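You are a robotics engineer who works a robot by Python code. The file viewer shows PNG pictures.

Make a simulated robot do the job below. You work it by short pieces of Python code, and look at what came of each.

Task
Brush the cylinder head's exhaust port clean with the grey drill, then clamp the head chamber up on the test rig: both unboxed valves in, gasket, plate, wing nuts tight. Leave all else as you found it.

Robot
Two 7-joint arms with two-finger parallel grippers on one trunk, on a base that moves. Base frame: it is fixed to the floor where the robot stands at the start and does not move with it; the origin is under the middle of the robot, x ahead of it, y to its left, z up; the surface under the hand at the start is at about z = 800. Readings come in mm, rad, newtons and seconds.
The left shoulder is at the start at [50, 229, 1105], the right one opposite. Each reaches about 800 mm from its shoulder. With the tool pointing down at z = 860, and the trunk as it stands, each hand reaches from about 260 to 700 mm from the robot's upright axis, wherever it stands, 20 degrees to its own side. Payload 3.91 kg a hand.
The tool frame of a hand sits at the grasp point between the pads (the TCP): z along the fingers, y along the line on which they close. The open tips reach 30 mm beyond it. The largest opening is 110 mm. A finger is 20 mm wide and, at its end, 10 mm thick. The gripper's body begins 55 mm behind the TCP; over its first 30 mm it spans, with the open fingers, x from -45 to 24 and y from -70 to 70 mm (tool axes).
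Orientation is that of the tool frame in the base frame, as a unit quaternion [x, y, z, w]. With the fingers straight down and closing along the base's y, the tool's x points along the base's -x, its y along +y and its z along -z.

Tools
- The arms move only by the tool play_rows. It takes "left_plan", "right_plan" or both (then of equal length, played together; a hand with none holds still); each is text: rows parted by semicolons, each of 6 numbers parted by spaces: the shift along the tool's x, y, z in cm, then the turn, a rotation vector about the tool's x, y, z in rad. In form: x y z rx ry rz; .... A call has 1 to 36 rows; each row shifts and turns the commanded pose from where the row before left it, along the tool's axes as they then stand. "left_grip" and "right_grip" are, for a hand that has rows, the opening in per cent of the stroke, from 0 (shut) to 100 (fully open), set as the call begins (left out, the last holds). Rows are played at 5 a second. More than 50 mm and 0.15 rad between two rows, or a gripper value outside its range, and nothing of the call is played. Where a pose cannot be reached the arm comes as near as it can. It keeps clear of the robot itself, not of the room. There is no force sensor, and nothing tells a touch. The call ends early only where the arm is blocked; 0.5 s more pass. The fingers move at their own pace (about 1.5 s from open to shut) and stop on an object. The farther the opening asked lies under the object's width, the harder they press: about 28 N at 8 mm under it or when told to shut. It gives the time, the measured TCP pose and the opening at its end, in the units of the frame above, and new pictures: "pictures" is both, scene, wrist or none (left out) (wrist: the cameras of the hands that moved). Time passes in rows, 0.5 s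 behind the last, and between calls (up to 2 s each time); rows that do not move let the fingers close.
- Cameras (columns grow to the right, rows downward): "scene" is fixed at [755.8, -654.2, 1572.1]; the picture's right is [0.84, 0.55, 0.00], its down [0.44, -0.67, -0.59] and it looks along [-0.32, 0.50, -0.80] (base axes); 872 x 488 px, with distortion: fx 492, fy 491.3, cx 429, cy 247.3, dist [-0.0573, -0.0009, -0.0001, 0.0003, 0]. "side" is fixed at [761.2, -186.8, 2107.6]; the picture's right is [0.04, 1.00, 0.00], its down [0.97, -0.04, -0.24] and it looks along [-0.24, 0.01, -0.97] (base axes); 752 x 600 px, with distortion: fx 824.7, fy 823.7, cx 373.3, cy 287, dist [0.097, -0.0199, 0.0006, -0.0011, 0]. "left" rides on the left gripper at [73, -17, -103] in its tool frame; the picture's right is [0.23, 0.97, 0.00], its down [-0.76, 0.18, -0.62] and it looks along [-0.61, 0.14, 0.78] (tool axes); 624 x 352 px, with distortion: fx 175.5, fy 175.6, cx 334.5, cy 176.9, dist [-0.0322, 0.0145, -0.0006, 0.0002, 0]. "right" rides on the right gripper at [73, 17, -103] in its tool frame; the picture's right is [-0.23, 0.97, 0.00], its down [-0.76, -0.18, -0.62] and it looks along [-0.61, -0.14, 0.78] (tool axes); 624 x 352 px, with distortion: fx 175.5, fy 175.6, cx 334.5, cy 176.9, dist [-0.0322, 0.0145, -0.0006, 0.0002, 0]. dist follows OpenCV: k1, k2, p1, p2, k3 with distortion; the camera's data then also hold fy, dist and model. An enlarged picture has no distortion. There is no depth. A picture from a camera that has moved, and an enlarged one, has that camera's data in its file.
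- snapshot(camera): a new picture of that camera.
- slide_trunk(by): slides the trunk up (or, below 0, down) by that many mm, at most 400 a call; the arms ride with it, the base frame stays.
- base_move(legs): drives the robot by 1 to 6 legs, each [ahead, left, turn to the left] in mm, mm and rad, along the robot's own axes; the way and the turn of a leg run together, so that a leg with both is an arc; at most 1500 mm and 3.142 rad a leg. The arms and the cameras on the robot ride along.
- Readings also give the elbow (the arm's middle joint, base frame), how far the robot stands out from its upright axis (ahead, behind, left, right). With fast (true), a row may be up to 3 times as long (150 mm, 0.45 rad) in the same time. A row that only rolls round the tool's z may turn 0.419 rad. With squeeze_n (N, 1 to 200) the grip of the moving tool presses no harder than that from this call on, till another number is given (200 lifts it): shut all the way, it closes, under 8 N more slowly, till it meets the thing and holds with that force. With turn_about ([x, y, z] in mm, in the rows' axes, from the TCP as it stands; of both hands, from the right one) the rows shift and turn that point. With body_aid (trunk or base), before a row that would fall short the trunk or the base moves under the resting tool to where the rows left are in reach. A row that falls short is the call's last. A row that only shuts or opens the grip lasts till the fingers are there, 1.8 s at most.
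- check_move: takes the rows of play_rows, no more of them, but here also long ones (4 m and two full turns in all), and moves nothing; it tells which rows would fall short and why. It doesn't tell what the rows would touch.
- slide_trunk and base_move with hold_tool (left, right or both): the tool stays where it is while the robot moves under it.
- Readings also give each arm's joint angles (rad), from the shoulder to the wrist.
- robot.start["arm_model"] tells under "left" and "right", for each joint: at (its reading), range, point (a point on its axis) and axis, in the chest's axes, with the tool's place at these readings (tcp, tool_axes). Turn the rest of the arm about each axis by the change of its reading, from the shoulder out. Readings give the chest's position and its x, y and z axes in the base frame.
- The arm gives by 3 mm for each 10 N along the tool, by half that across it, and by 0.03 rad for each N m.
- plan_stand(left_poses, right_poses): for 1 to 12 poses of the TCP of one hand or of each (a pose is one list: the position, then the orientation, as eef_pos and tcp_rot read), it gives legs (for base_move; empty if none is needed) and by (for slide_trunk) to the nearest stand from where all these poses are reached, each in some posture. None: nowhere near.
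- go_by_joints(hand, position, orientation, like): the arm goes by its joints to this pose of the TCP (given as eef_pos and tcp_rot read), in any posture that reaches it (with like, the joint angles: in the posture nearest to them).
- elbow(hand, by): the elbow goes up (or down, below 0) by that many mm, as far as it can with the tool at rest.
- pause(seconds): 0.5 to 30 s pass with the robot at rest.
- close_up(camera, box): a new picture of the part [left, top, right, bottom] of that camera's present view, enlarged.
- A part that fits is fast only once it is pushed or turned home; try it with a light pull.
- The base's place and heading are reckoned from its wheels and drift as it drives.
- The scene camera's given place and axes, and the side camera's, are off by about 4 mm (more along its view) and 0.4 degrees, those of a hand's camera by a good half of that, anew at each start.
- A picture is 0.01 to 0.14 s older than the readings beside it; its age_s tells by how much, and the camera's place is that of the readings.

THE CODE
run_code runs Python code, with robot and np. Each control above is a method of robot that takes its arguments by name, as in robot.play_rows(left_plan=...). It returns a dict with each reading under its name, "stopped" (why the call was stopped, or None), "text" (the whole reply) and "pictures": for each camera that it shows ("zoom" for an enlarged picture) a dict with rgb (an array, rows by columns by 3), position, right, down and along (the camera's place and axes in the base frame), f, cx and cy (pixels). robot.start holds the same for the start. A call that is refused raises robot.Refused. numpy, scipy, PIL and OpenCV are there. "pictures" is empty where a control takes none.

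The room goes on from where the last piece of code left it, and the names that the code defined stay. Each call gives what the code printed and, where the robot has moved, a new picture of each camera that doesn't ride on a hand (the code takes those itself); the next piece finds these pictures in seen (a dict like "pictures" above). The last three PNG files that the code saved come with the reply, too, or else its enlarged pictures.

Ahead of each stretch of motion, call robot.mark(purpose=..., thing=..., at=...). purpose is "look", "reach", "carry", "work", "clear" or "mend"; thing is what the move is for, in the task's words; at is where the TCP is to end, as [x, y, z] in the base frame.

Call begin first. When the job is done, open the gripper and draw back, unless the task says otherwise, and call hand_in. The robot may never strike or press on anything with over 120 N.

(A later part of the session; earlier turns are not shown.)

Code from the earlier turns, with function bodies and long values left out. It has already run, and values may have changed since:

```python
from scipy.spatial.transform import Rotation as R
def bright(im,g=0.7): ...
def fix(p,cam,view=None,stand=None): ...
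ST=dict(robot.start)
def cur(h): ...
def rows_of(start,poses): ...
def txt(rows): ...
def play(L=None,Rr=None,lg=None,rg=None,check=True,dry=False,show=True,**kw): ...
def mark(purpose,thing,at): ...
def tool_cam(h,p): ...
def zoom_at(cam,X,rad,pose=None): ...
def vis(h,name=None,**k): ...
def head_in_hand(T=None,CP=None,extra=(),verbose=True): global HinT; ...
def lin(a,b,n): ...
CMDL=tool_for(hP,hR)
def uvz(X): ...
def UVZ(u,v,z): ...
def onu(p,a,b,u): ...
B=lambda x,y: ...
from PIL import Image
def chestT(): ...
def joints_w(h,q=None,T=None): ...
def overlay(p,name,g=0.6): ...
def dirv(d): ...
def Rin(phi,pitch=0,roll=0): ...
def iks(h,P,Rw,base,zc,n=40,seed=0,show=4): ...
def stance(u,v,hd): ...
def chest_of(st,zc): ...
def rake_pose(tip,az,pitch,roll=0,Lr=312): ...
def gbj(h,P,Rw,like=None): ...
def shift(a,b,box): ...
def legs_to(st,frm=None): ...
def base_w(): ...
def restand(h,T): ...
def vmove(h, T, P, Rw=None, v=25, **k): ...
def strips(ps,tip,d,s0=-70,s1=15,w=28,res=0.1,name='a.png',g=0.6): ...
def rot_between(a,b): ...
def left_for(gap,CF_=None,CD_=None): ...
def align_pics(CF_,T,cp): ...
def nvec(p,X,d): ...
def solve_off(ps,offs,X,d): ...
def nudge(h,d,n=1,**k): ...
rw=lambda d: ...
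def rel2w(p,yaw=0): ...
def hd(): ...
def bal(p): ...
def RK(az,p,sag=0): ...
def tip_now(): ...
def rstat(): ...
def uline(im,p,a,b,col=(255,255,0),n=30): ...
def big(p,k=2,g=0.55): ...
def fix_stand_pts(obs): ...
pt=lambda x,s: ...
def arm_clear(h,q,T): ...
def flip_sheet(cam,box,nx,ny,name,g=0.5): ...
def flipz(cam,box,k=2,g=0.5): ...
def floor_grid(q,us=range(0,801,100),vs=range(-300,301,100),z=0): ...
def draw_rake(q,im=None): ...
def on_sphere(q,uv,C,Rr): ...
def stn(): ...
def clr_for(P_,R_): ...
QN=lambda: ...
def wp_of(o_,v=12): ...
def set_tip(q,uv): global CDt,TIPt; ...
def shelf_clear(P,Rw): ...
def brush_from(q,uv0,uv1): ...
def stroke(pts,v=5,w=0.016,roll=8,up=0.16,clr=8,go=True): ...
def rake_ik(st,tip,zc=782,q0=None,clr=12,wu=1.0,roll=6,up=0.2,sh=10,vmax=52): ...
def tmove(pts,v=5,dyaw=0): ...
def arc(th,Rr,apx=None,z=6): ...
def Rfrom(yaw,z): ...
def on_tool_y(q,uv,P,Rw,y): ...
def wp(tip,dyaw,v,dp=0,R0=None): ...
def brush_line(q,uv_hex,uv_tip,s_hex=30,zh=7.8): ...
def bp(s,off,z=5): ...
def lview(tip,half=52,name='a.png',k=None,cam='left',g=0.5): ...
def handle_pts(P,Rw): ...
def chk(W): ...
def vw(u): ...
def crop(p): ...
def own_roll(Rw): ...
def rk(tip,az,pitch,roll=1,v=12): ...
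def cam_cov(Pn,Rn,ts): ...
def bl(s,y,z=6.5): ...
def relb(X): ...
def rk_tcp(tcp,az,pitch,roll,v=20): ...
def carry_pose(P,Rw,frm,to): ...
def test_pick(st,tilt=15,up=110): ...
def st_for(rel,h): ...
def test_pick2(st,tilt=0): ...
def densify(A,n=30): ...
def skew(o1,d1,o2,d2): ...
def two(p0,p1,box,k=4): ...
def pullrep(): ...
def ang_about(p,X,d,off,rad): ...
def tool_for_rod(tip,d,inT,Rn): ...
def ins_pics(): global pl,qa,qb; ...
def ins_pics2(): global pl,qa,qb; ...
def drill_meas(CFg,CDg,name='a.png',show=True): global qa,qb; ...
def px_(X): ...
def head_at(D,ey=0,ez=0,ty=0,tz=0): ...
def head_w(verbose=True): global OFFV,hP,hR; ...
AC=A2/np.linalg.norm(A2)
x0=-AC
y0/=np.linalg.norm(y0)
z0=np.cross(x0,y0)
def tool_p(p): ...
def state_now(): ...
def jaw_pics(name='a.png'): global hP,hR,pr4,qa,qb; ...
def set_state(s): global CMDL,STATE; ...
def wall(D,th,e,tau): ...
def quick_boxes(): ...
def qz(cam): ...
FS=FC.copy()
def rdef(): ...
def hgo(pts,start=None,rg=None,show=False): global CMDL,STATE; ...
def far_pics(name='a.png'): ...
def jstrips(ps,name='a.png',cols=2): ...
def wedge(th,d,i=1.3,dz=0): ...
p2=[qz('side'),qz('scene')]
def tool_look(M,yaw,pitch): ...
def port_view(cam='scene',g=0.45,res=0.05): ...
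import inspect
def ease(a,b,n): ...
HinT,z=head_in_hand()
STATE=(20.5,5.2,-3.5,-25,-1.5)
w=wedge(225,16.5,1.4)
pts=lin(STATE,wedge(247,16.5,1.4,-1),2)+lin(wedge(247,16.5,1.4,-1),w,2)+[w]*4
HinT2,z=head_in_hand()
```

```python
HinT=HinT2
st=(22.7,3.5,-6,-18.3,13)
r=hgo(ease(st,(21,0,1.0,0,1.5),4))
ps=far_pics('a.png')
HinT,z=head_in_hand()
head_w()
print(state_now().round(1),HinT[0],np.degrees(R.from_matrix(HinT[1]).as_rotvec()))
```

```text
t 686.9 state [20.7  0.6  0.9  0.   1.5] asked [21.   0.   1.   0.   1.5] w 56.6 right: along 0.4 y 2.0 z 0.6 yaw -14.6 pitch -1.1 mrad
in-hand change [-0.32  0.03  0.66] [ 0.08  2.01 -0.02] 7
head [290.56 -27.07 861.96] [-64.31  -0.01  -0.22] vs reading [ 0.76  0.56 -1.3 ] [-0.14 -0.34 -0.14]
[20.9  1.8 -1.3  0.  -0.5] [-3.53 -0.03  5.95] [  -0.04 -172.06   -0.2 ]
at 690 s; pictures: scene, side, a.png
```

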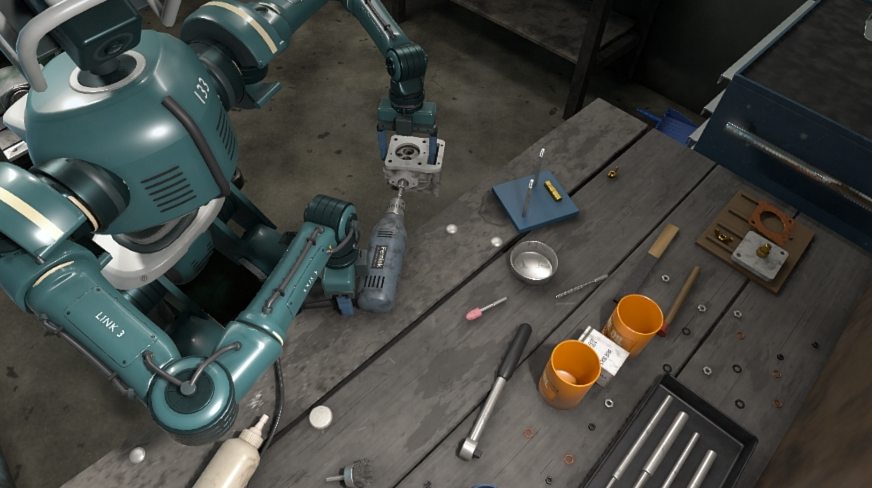

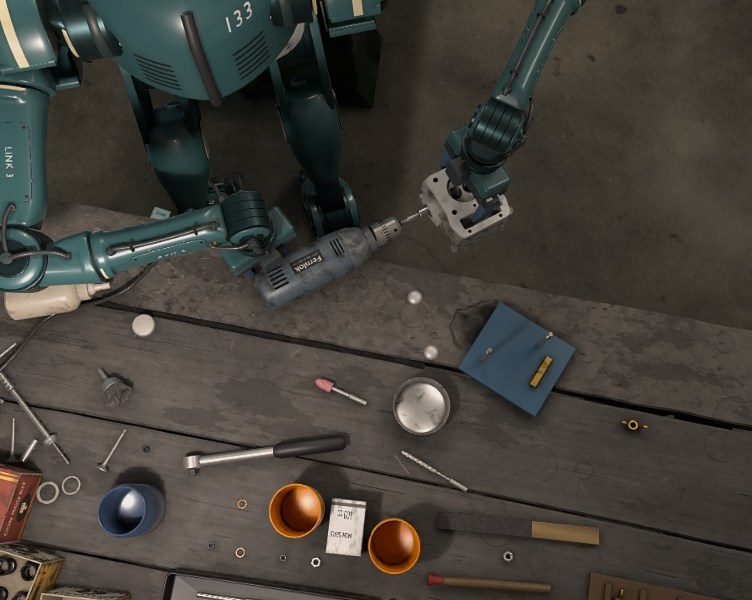

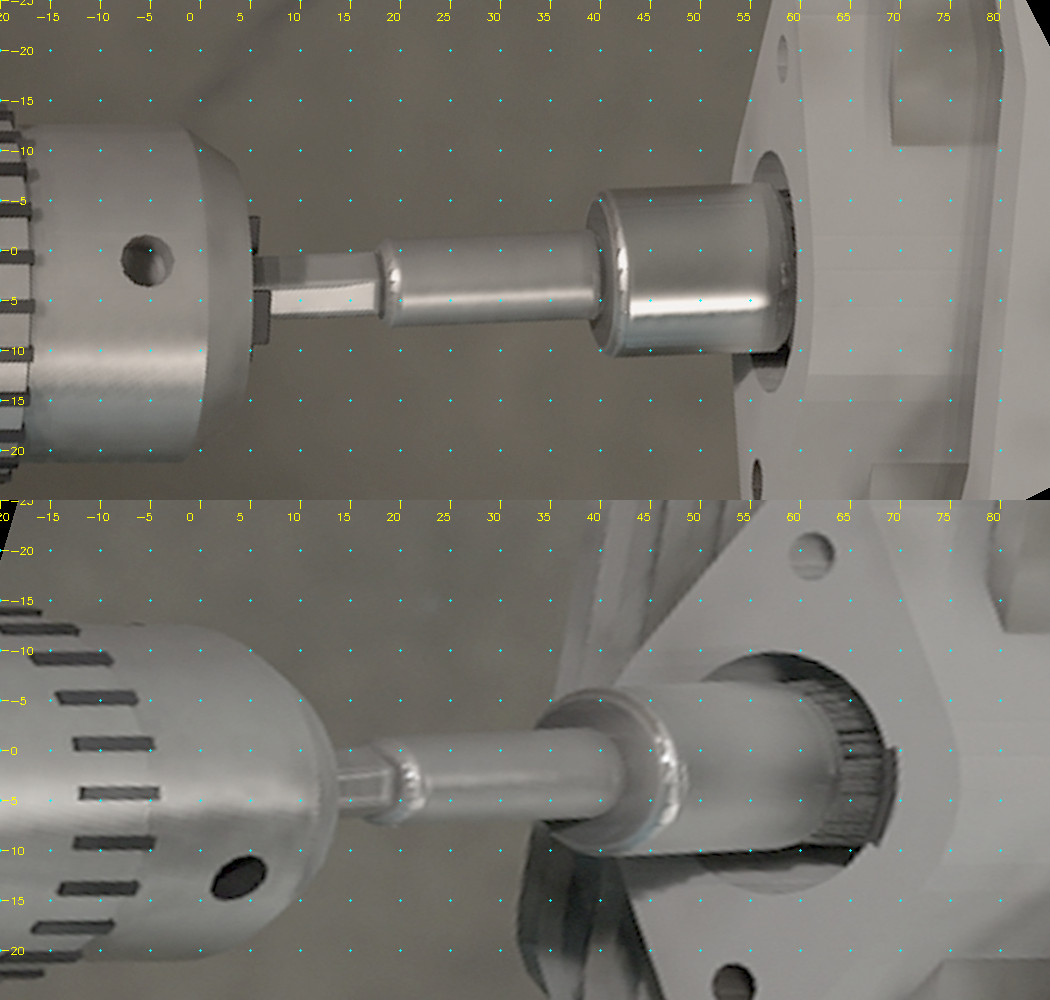

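```python
pp=[zoom_at('side',FS+AC*30,45) for i in range(3)]+[zoom_at('scene',FS+AC*35,45) for i in range(3)]
jstrips([pp[0],pp[3],pp[1],pp[4],pp[2],pp[5]])
```

```text
at 693 s; pictures: a.png
```

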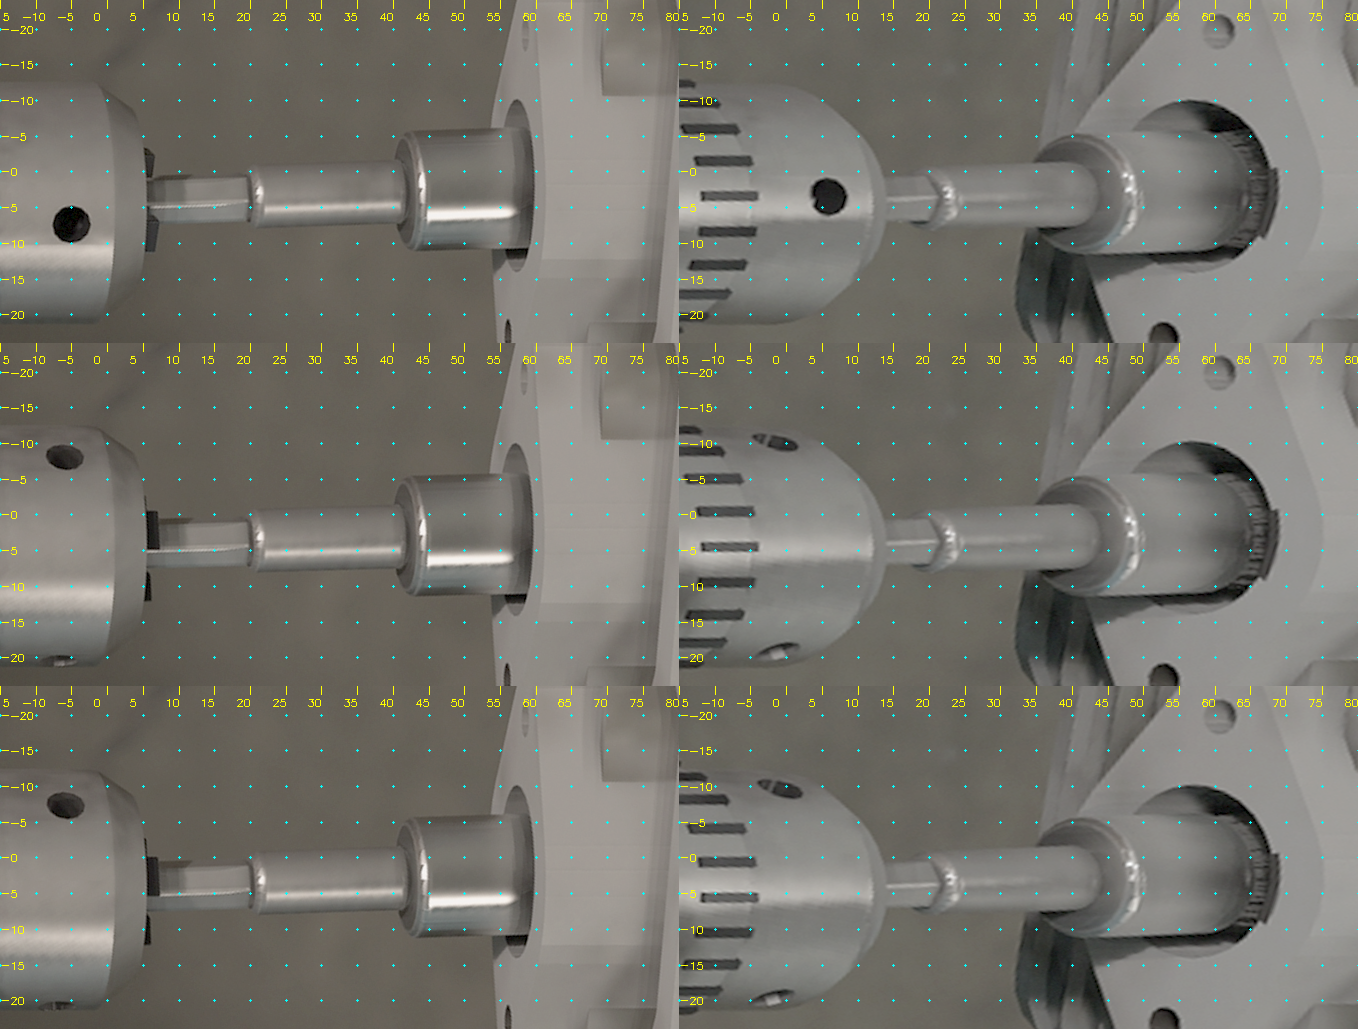

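```python
def slipped(H,dz,dp,dx=0):
    return (H[0]+np.array([dx,0,dz]),R.from_rotvec([0,np.radians(dp),0]).as_matrix()@H[1])
def hgo2(pts,slips,rg=None):
    # slips: per row (dz,dp,dx) of expected creep in the fingers, summed
    global CMDL,STATE,HinT
    H0=HinT;poses=[]
    for p,s_ in zip(pts,slips):
        HinT=slipped(H0,*s_);poses.append(tool_p(p))
    L=rows_of(CMDL,poses);CMDL=poses[-1];STATE=tuple(pts[-1]);mark('work','exhaust port',CMDL[0])
    r=play(L,[np.zeros(6)]*len(L) if rg is not None else None,rg=rg,check=False,show=False)
    print('t',r['clock'],r['stopped'],'state',state_now().round(1),'asked',np.round(STATE,1),'w',ST['right_gripper_width'],rdef());return r
FC=FS+4.0*AC-2.6*y0
s=state_now();print(s.round(1))
w=wedge(180,16.5,1.4)
pts=lin(s,w,4)+[w]*8
sl=[(0,0,0)]*4+[(0.1*k,0.25*k,0) for k in range(1,9)]
r=hgo2(pts,sl)
p1=[zoom_at('side',FS+AC*30,45),zoom_at('scene',FS+AC*35,45)]
r=hgo2(ease(w,(21,0,1.0,0,0.5),4),[(0.3,0.7,0)]*4)
p2=[zoom_at('side',FS+AC*30,45),zoom_at('scene',FS+AC*35,45)]
jstrips(p1+p2)
```

```text
[22.7  0.6 -1.2  0.  -0.5]
t 695.9 None state [22.9 -0.2 -5.9  0.1 25. ] asked [22.7 -0.  -5.4  0.  25.1] w 56.6 right: along 0.5 y 1.8 z 0.6 yaw -14.6 pitch -3.1 mrad
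Traceback (most recent call last):
  File "code339", line 19, in <module>
    r=hgo2(ease(w,(21,0,1.0,0,0.5),4),[(0.3,0.7,0)]*4)
  File "code339", line 10, in hgo2
    r=play(L,[np.zeros(6)]*len(L) if rg is not None else None,rg=rg,check=False,show=False)
  File "code20", line 59, in play
    r=upd(robot.play_rows(**args,**kw),show and i+36>=n)
          ~~~~~~~~~~~~~~~^^^^^^^^^^^^^
Refused: row 2 steps farther than a row can; nothing moved
at 696 s; pictures: scene, side, 1897_zoom.png, 1898_zoom.png
```

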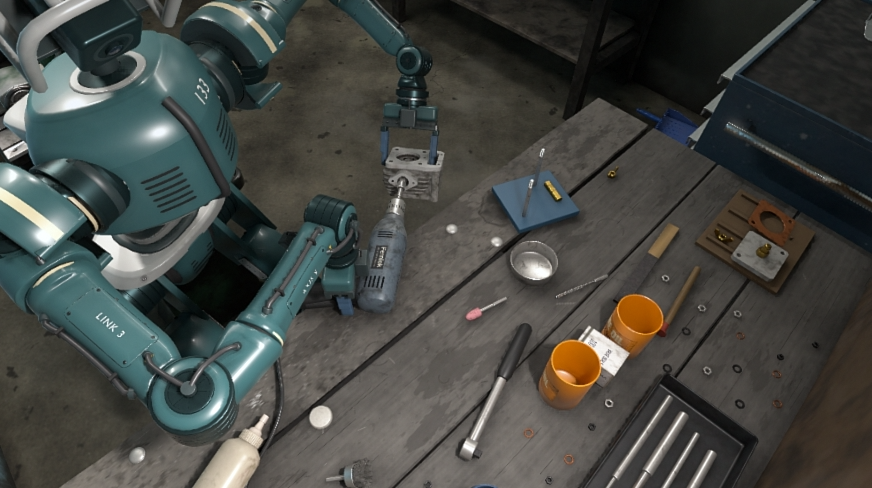

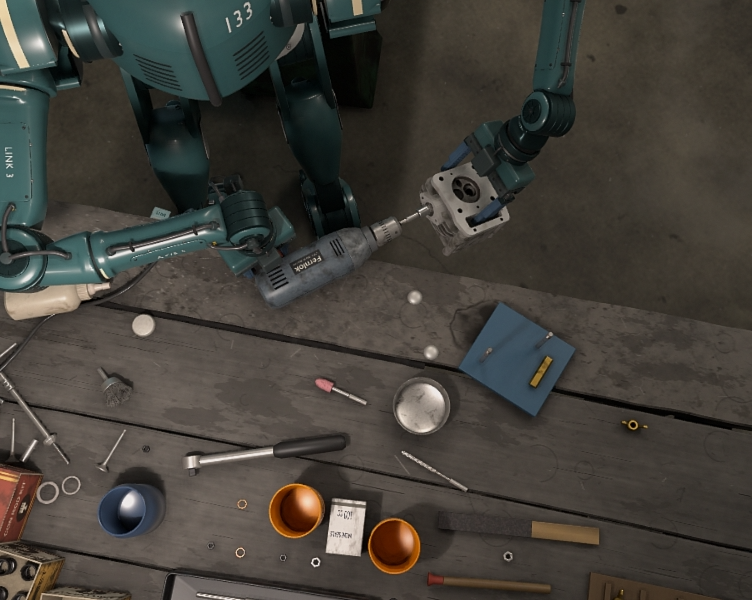

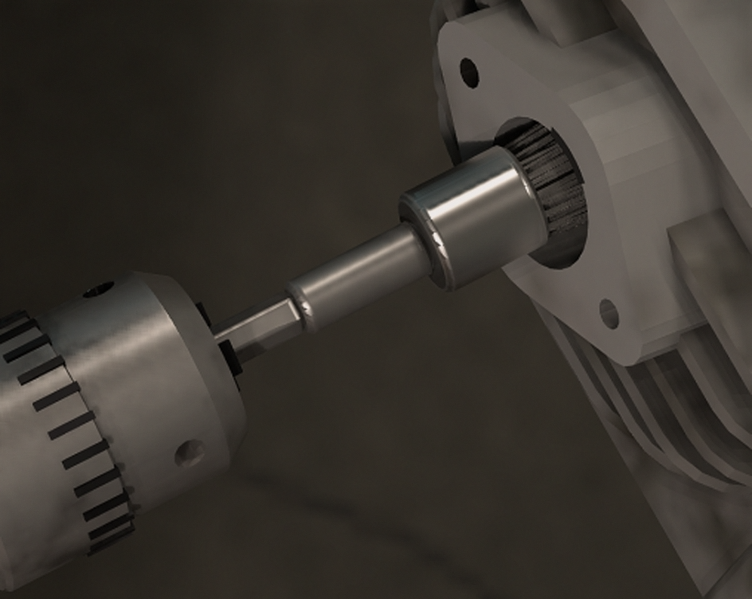

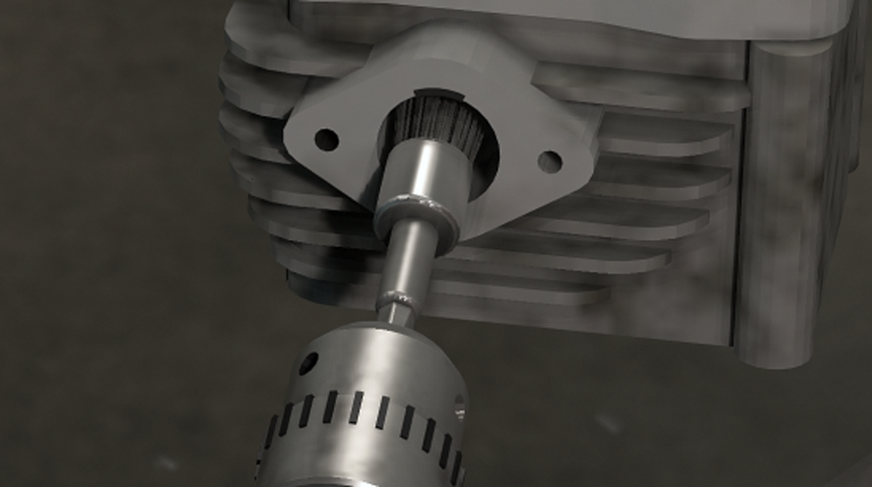

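```python
HinT=slipped(HinT,-0.3,-0.7);STATE=tuple(w);CMDL=tool_p(w)
ps=far_pics('a.png')
```

```text
at 699 s; pictures: a.png
```

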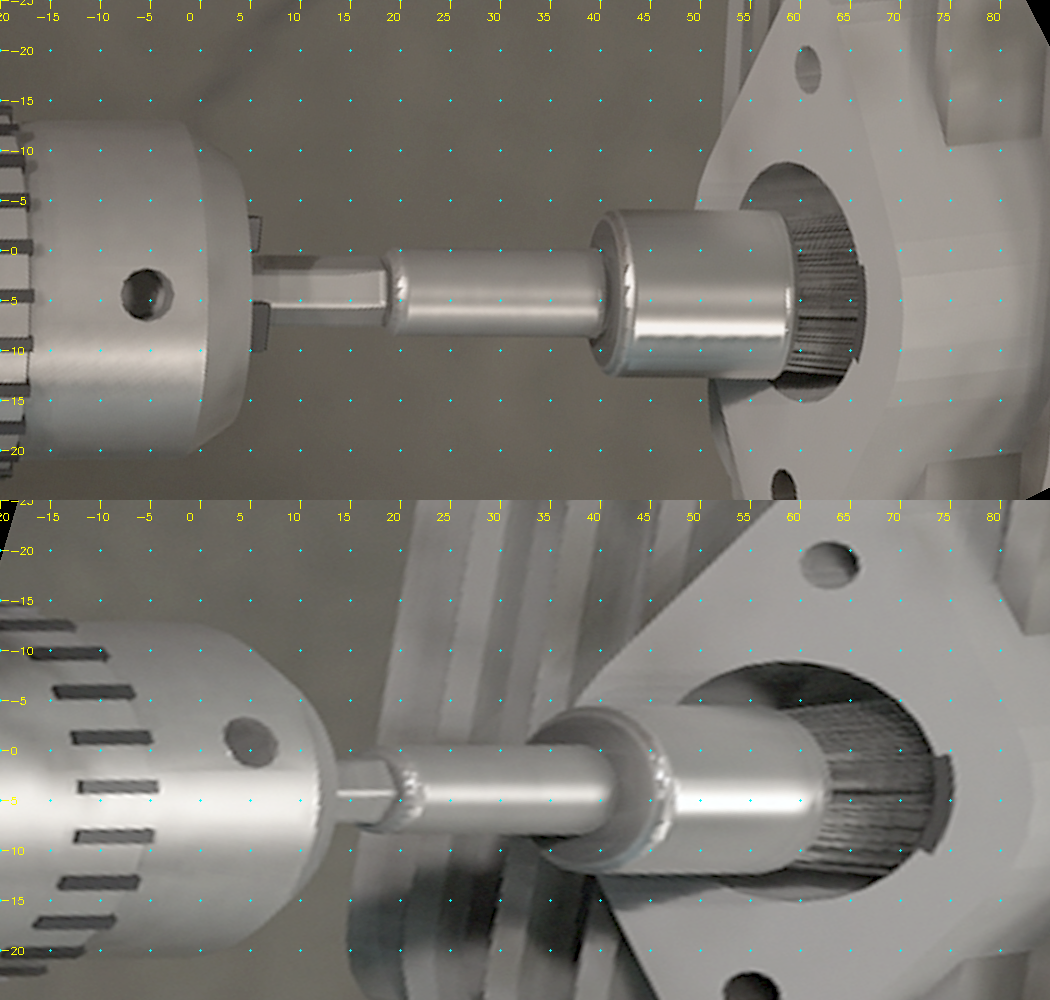

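```python
w2=tuple(np.array(w)+[0,-2.8,0,0,0])
r=hgo2([w2]*6,[(0.3+0.08*k,0.8+0.2*k,0) for k in range(1,7)])
ps=far_pics('a.png')
```

```text
t 700.2 None state [22.3 -3.  -6.5 -0.2 24.7] asked [22.7 -2.8 -5.4  0.  25.1] w 56.6 right: along 0.4 y 2.0 z 0.7 yaw -12.6 pitch 0.6 mrad
at 701 s; pictures: scene, side, a.png
```

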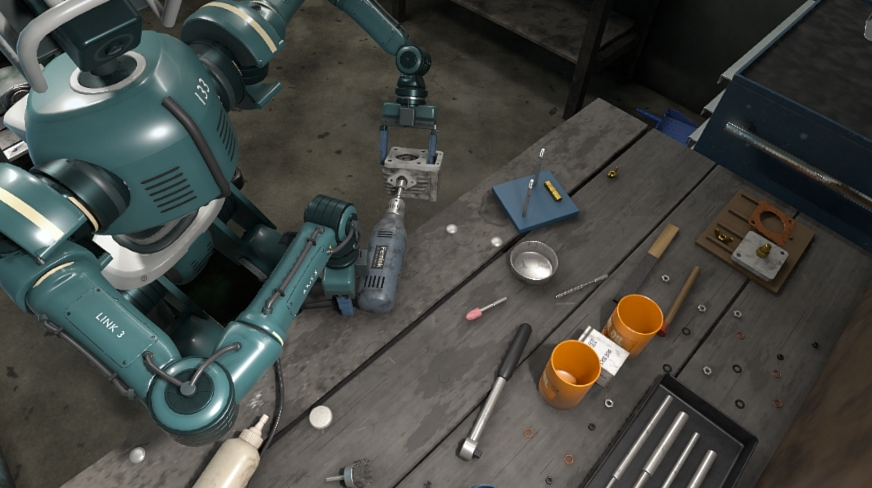

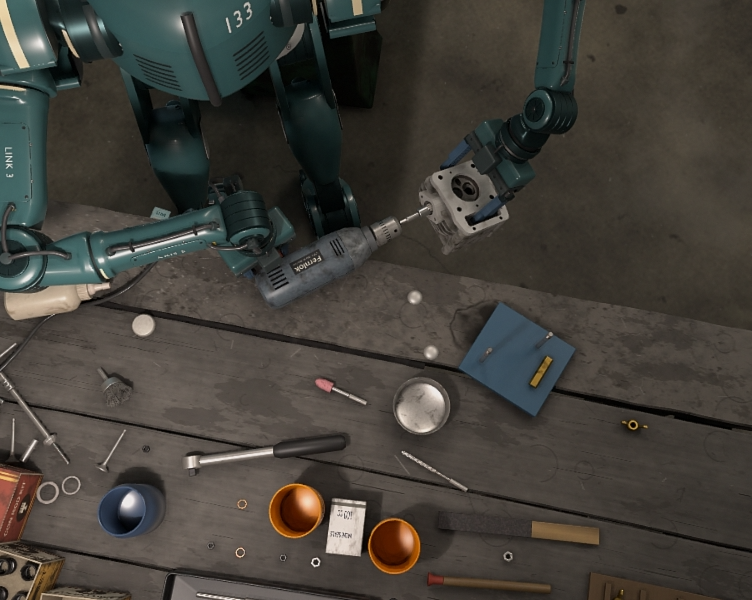

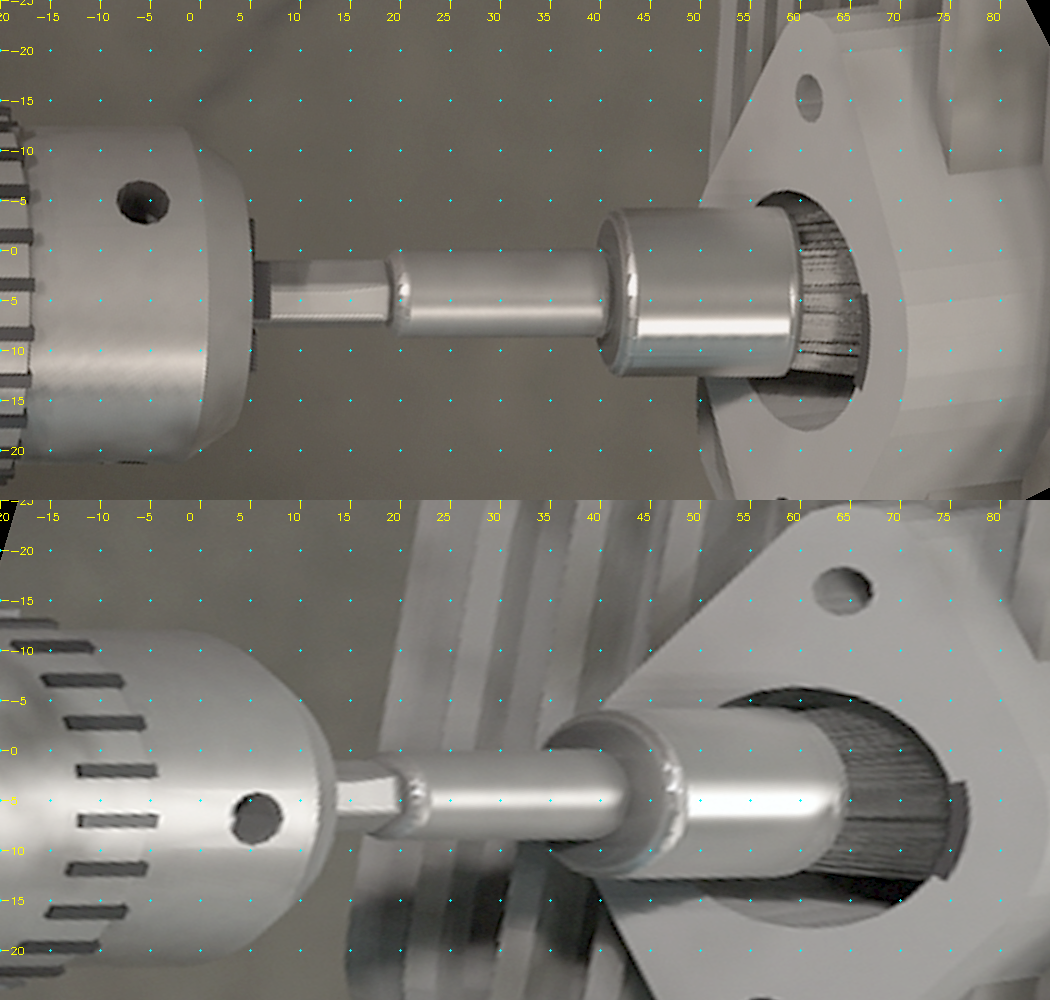

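```python
ps=[zoom_at('side',FS+AC*30,45),zoom_at('scene',FS+AC*35,45)]
HinT,z=head_in_hand()
head_w()
print(state_now().round(1),HinT[0],np.degrees(R.from_matrix(HinT[1]).as_rotvec()))
ps=far_pics('a.png')
```

```text
in-hand change [-1.35  0.06  0.1 ] [-0.01  4.16  0.  ] 7
head [283.42 -20.25 839.02] [-64.33  -9.07  18.32] vs reading [0.89 0.16 0.32] [-0.14 -0.36  0.22]
[22.8 -3.  -7.9 -0.2 20.6] [-4.88  0.03  7.63] [  -0.05 -163.9    -0.17]
at 704 s; pictures: a.png
```

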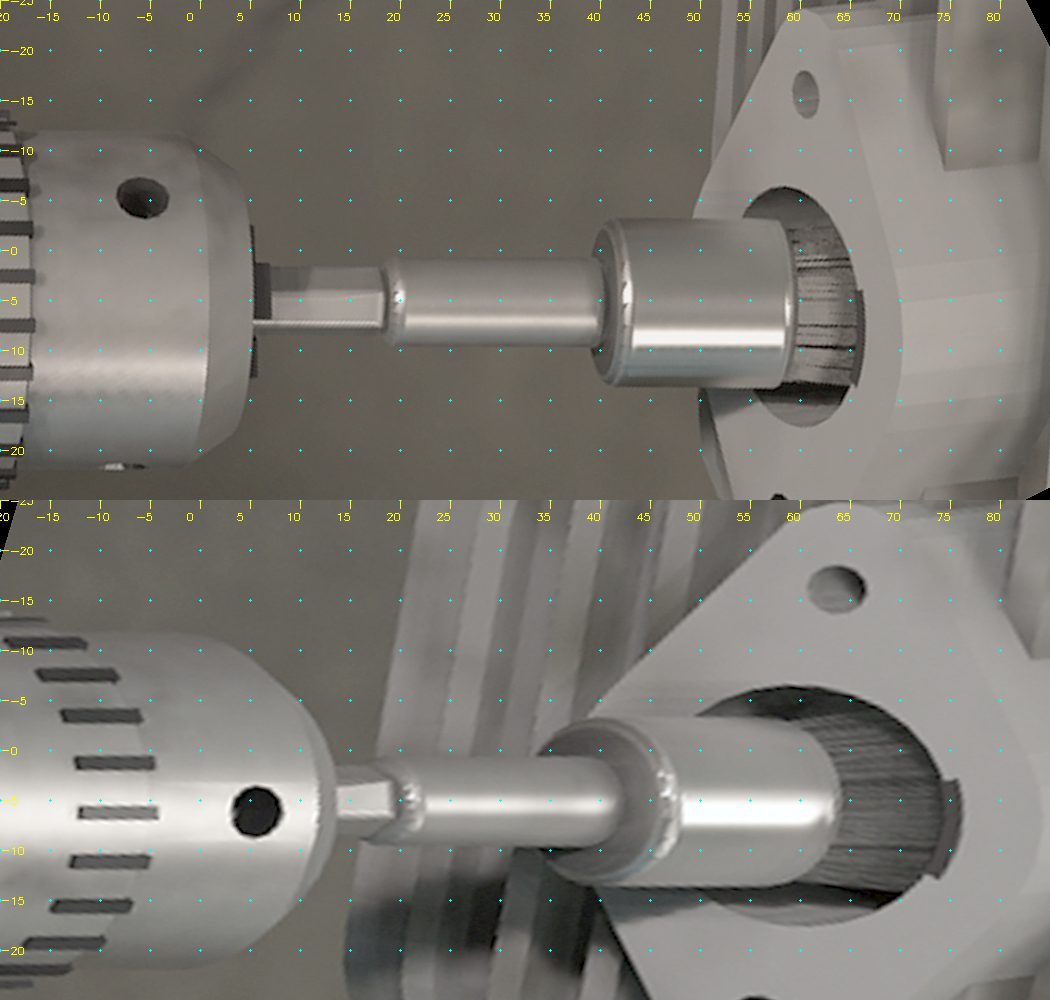

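```python
def hrel(d,n=1,hold=0,rg=None):
    # shift the commanded tool pose by d=(deeper, y0, z) in n rows
    global CMDL
    v=d[0]*x0+d[1]*y0+np.array([0,0,d[2]])
    poses=[(CMDL[0]+v*k/n,CMDL[1]) for k in range(1,n+1)]+[(CMDL[0]+v,CMDL[1])]*hold
    L=rows_of(CMDL,poses);mark('work','exhaust port',poses[-1][0])
    r=play(L,[np.zeros(6)]*len(L) if rg is not None else None,rg=rg,check=False,show=False);CMDL=poses[-1]
    print('t',r['clock'],r['stopped'],'state',state_now().round(1),'w',ST['right_gripper_width'],rdef());return r
r=hrel((0,0,-2.3),1,5)
ps=far_pics('a.png')
```

```text
t 706.0 None state [23.6 -3.3 -8.1 -0.2 20.9] w 56.6 right: along 0.5 y 1.7 z 0.6 yaw -12.6 pitch 0.6 mrad
at 706 s; pictures: scene, side, a.png
```

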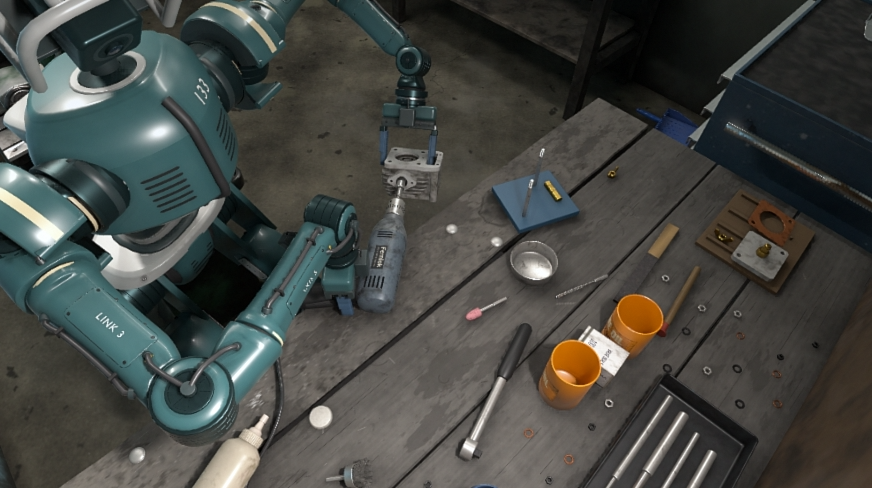

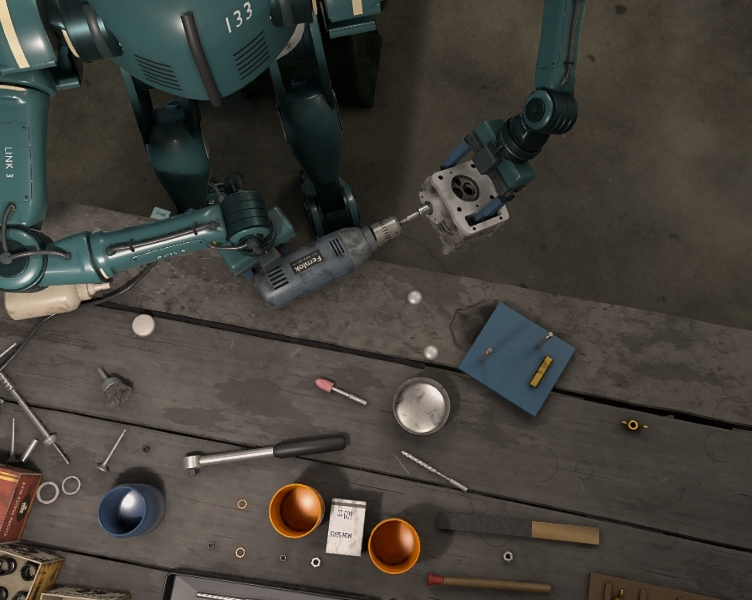

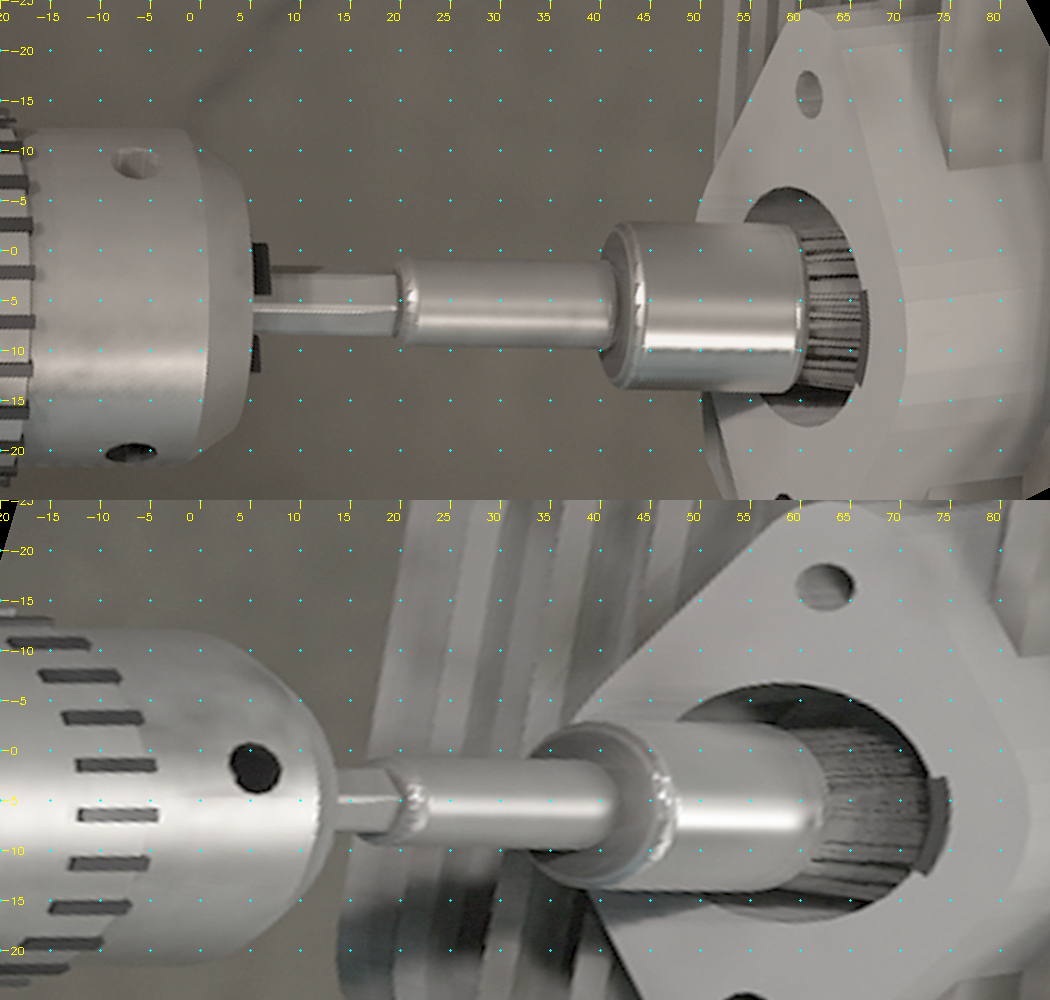

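```python
def hseq(seq,rg=None):
    # seq: per row (pivot, rotvec, shift), world frame, applied to the commanded pose
    global CMDL
    P,Rw=CMDL;poses=[]
    for pv,rv,sh in seq:
        Q=R.from_rotvec(rv).as_matrix();P=pv+Q@(P-pv)+sh;Rw=Q@Rw;poses.append((P,Rw))
    L=rows_of(CMDL,poses);mark('work','exhaust port',poses[-1][0])
    t=robot.check_move(left_plan=txt(L))['text']
    if 'short' in t: print(t);return
    r=play(L,[np.zeros(6)]*len(L) if rg is not None else None,rg=rg,check=False,show=False);CMDL=poses[-1]
    print('t',r['clock'],r['stopped'],'state',state_now().round(1),'w',ST['right_gripper_width'],rdef());return r
p0=[zoom_at('side',FS+AC*30,45),zoom_at('scene',FS+AC*35,45)]
pv=FS+AC*82-5.5*y0+[0,0,4.5]
out=-(x0*np.cos(np.radians(27))+z0*np.sin(np.radians(27)))
seq=[(pv,-y0*np.radians(3.7),out*1.0)]*3+[(pv,-y0*np.radians(0.3),np.zeros(3))]*6
r=hseq(seq)
p1=[zoom_at('side',FS+AC*30,45),zoom_at('scene',FS+AC*35,45)]
jstrips(p0+p1)
```

```text
t 711.0 None state [ 22.8  -2.1 -10.3   0.1  34.1] w 56.6 right: along 0.4 y 1.8 z 0.7 yaw -8.2 pitch -1.4 mrad
at 711 s; pictures: scene, side, a.png
```

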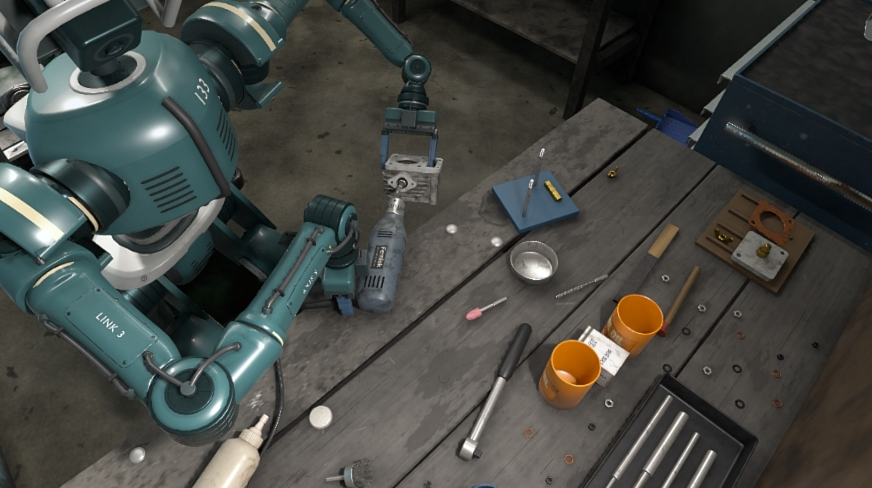

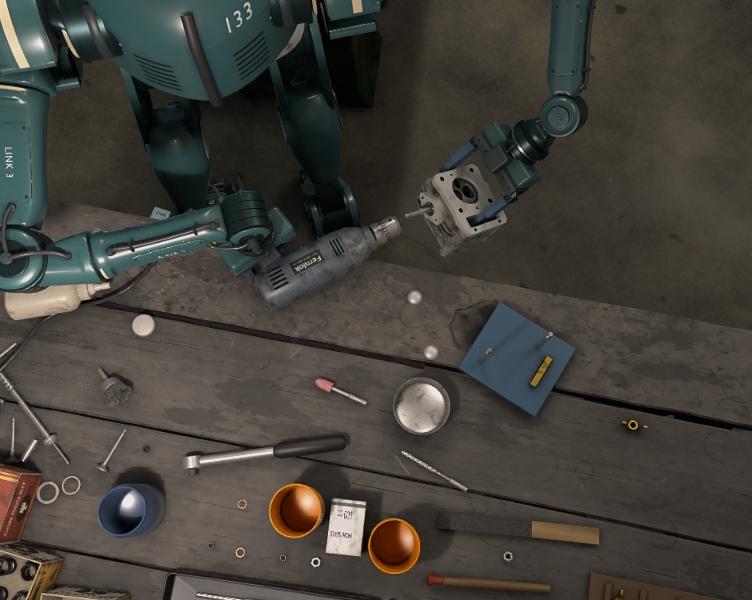

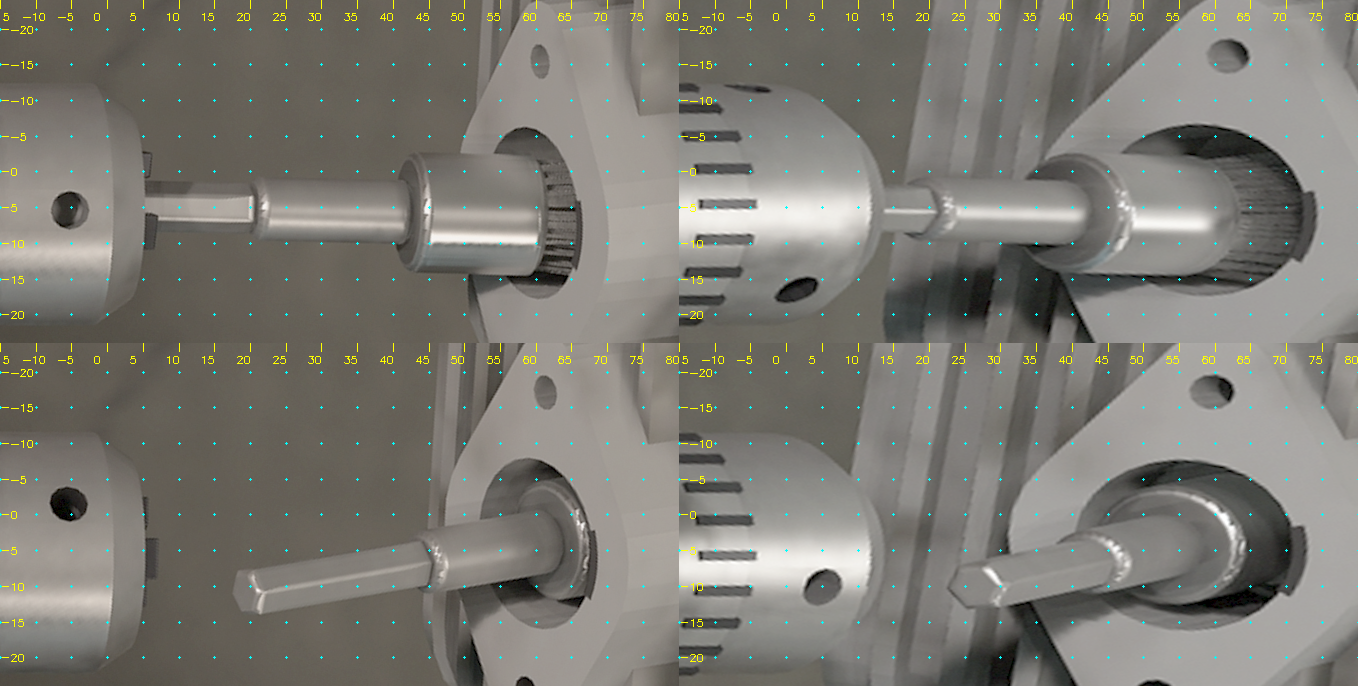

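```python
mark('mend','grey drill',cur('right')[0])
r=play(None,[np.zeros(6)]*5,rg=65,check=False)
ps=far_pics('a.png')
HinT,z=head_in_hand()
head_w()
print(state_now().round(1),HinT[0],np.degrees(R.from_matrix(HinT[1]).as_rotvec()))
```

```text
t 713.0 stopped: None
  left [278.1   -9.18 825.6 ] yaw -64.1 z [ 33.59 -68.94 -64.18] w 92.0 q [ 1.28  1.78 -1.87  1.94  2.5  -0.87 -1.78]
  right [ 383.78 -350.88  836.7 ] yaw 34.6 z [  -0.44    0.07 -100.  ] w 65.8 q [ 1.35  0.26 -1.6   1.9   1.34 -1.55  1.21]
in-hand change [-0.7  -0.03  1.15] [ 0.01  5.85 -0.03] 7
head [281.93 -17.77 823.16] [-64.06 -12.04  24.37] vs reading [-0.68  0.69 -1.08] [-0.11 -0.24  0.18]
[ 21.6  -3.  -16.7   0.1  28.1] [-5.58  0.    8.78] [  -0.1  -158.04   -0.18]
at 713 s; pictures: scene, side, a.png
```

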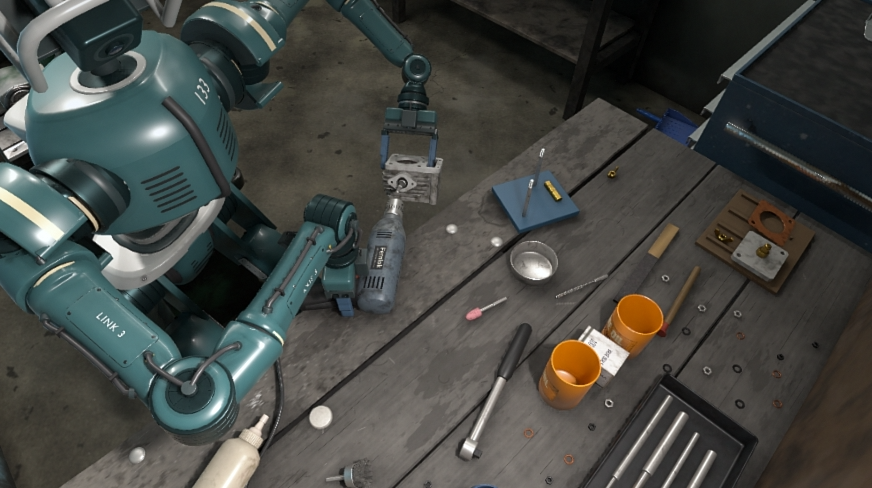

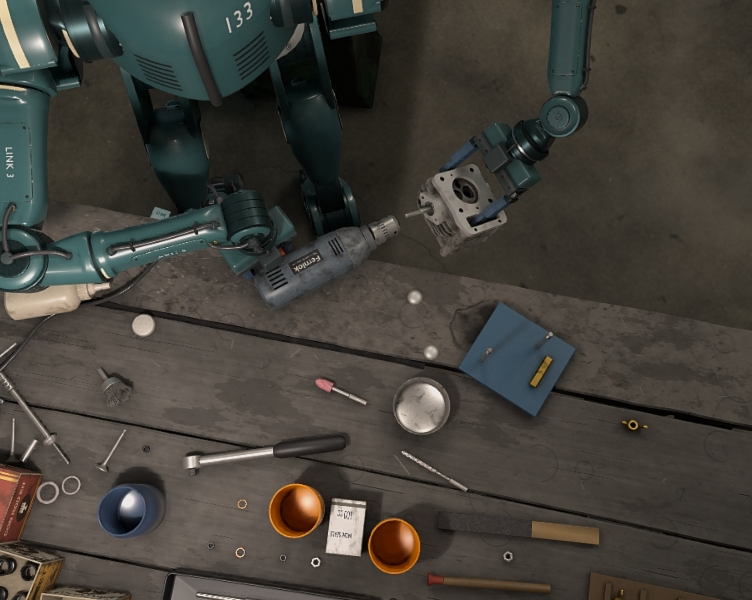

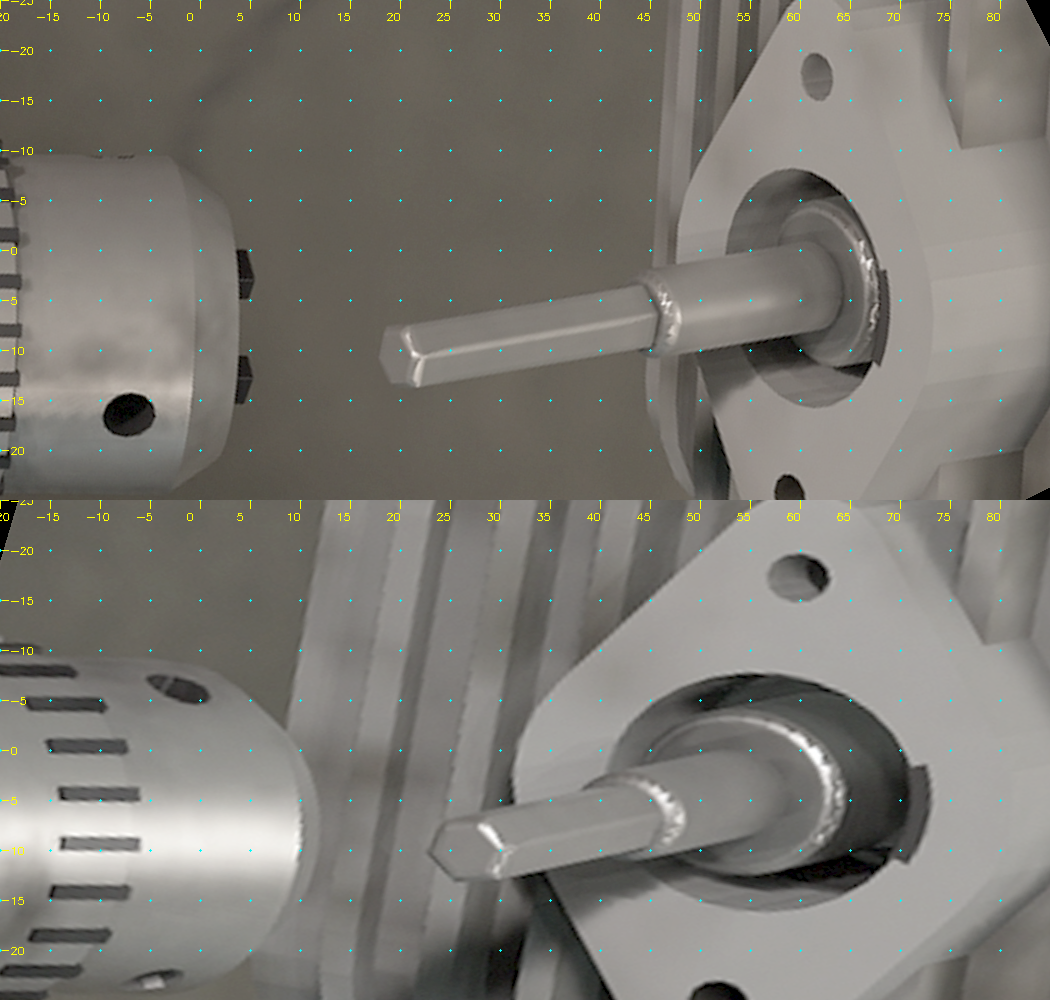

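```python
pc=[zoom_at('side',FS-AC*15,45),zoom_at('scene',FS-AC*15,45)]
strips(pc,FS-7.4*y0,AC,-60,20,26,0.08,'a.png')
q=robot.snapshot(camera='left')['pictures']['left']
Image.fromarray(bright(q['rgb'],0.6)).resize((1248,704),Image.LANCZOS).save('b.png')
T=cur('left');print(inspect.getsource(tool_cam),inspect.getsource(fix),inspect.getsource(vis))
```

```text
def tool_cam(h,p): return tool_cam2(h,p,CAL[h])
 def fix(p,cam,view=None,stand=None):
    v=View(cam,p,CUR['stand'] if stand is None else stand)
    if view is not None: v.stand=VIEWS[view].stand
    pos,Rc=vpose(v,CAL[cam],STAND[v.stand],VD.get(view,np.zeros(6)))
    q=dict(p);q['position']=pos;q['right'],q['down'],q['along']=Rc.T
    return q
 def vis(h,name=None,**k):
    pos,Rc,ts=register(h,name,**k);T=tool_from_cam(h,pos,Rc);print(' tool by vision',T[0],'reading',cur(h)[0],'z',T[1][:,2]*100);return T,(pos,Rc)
at 713 s; pictures: a.png, b.png
```

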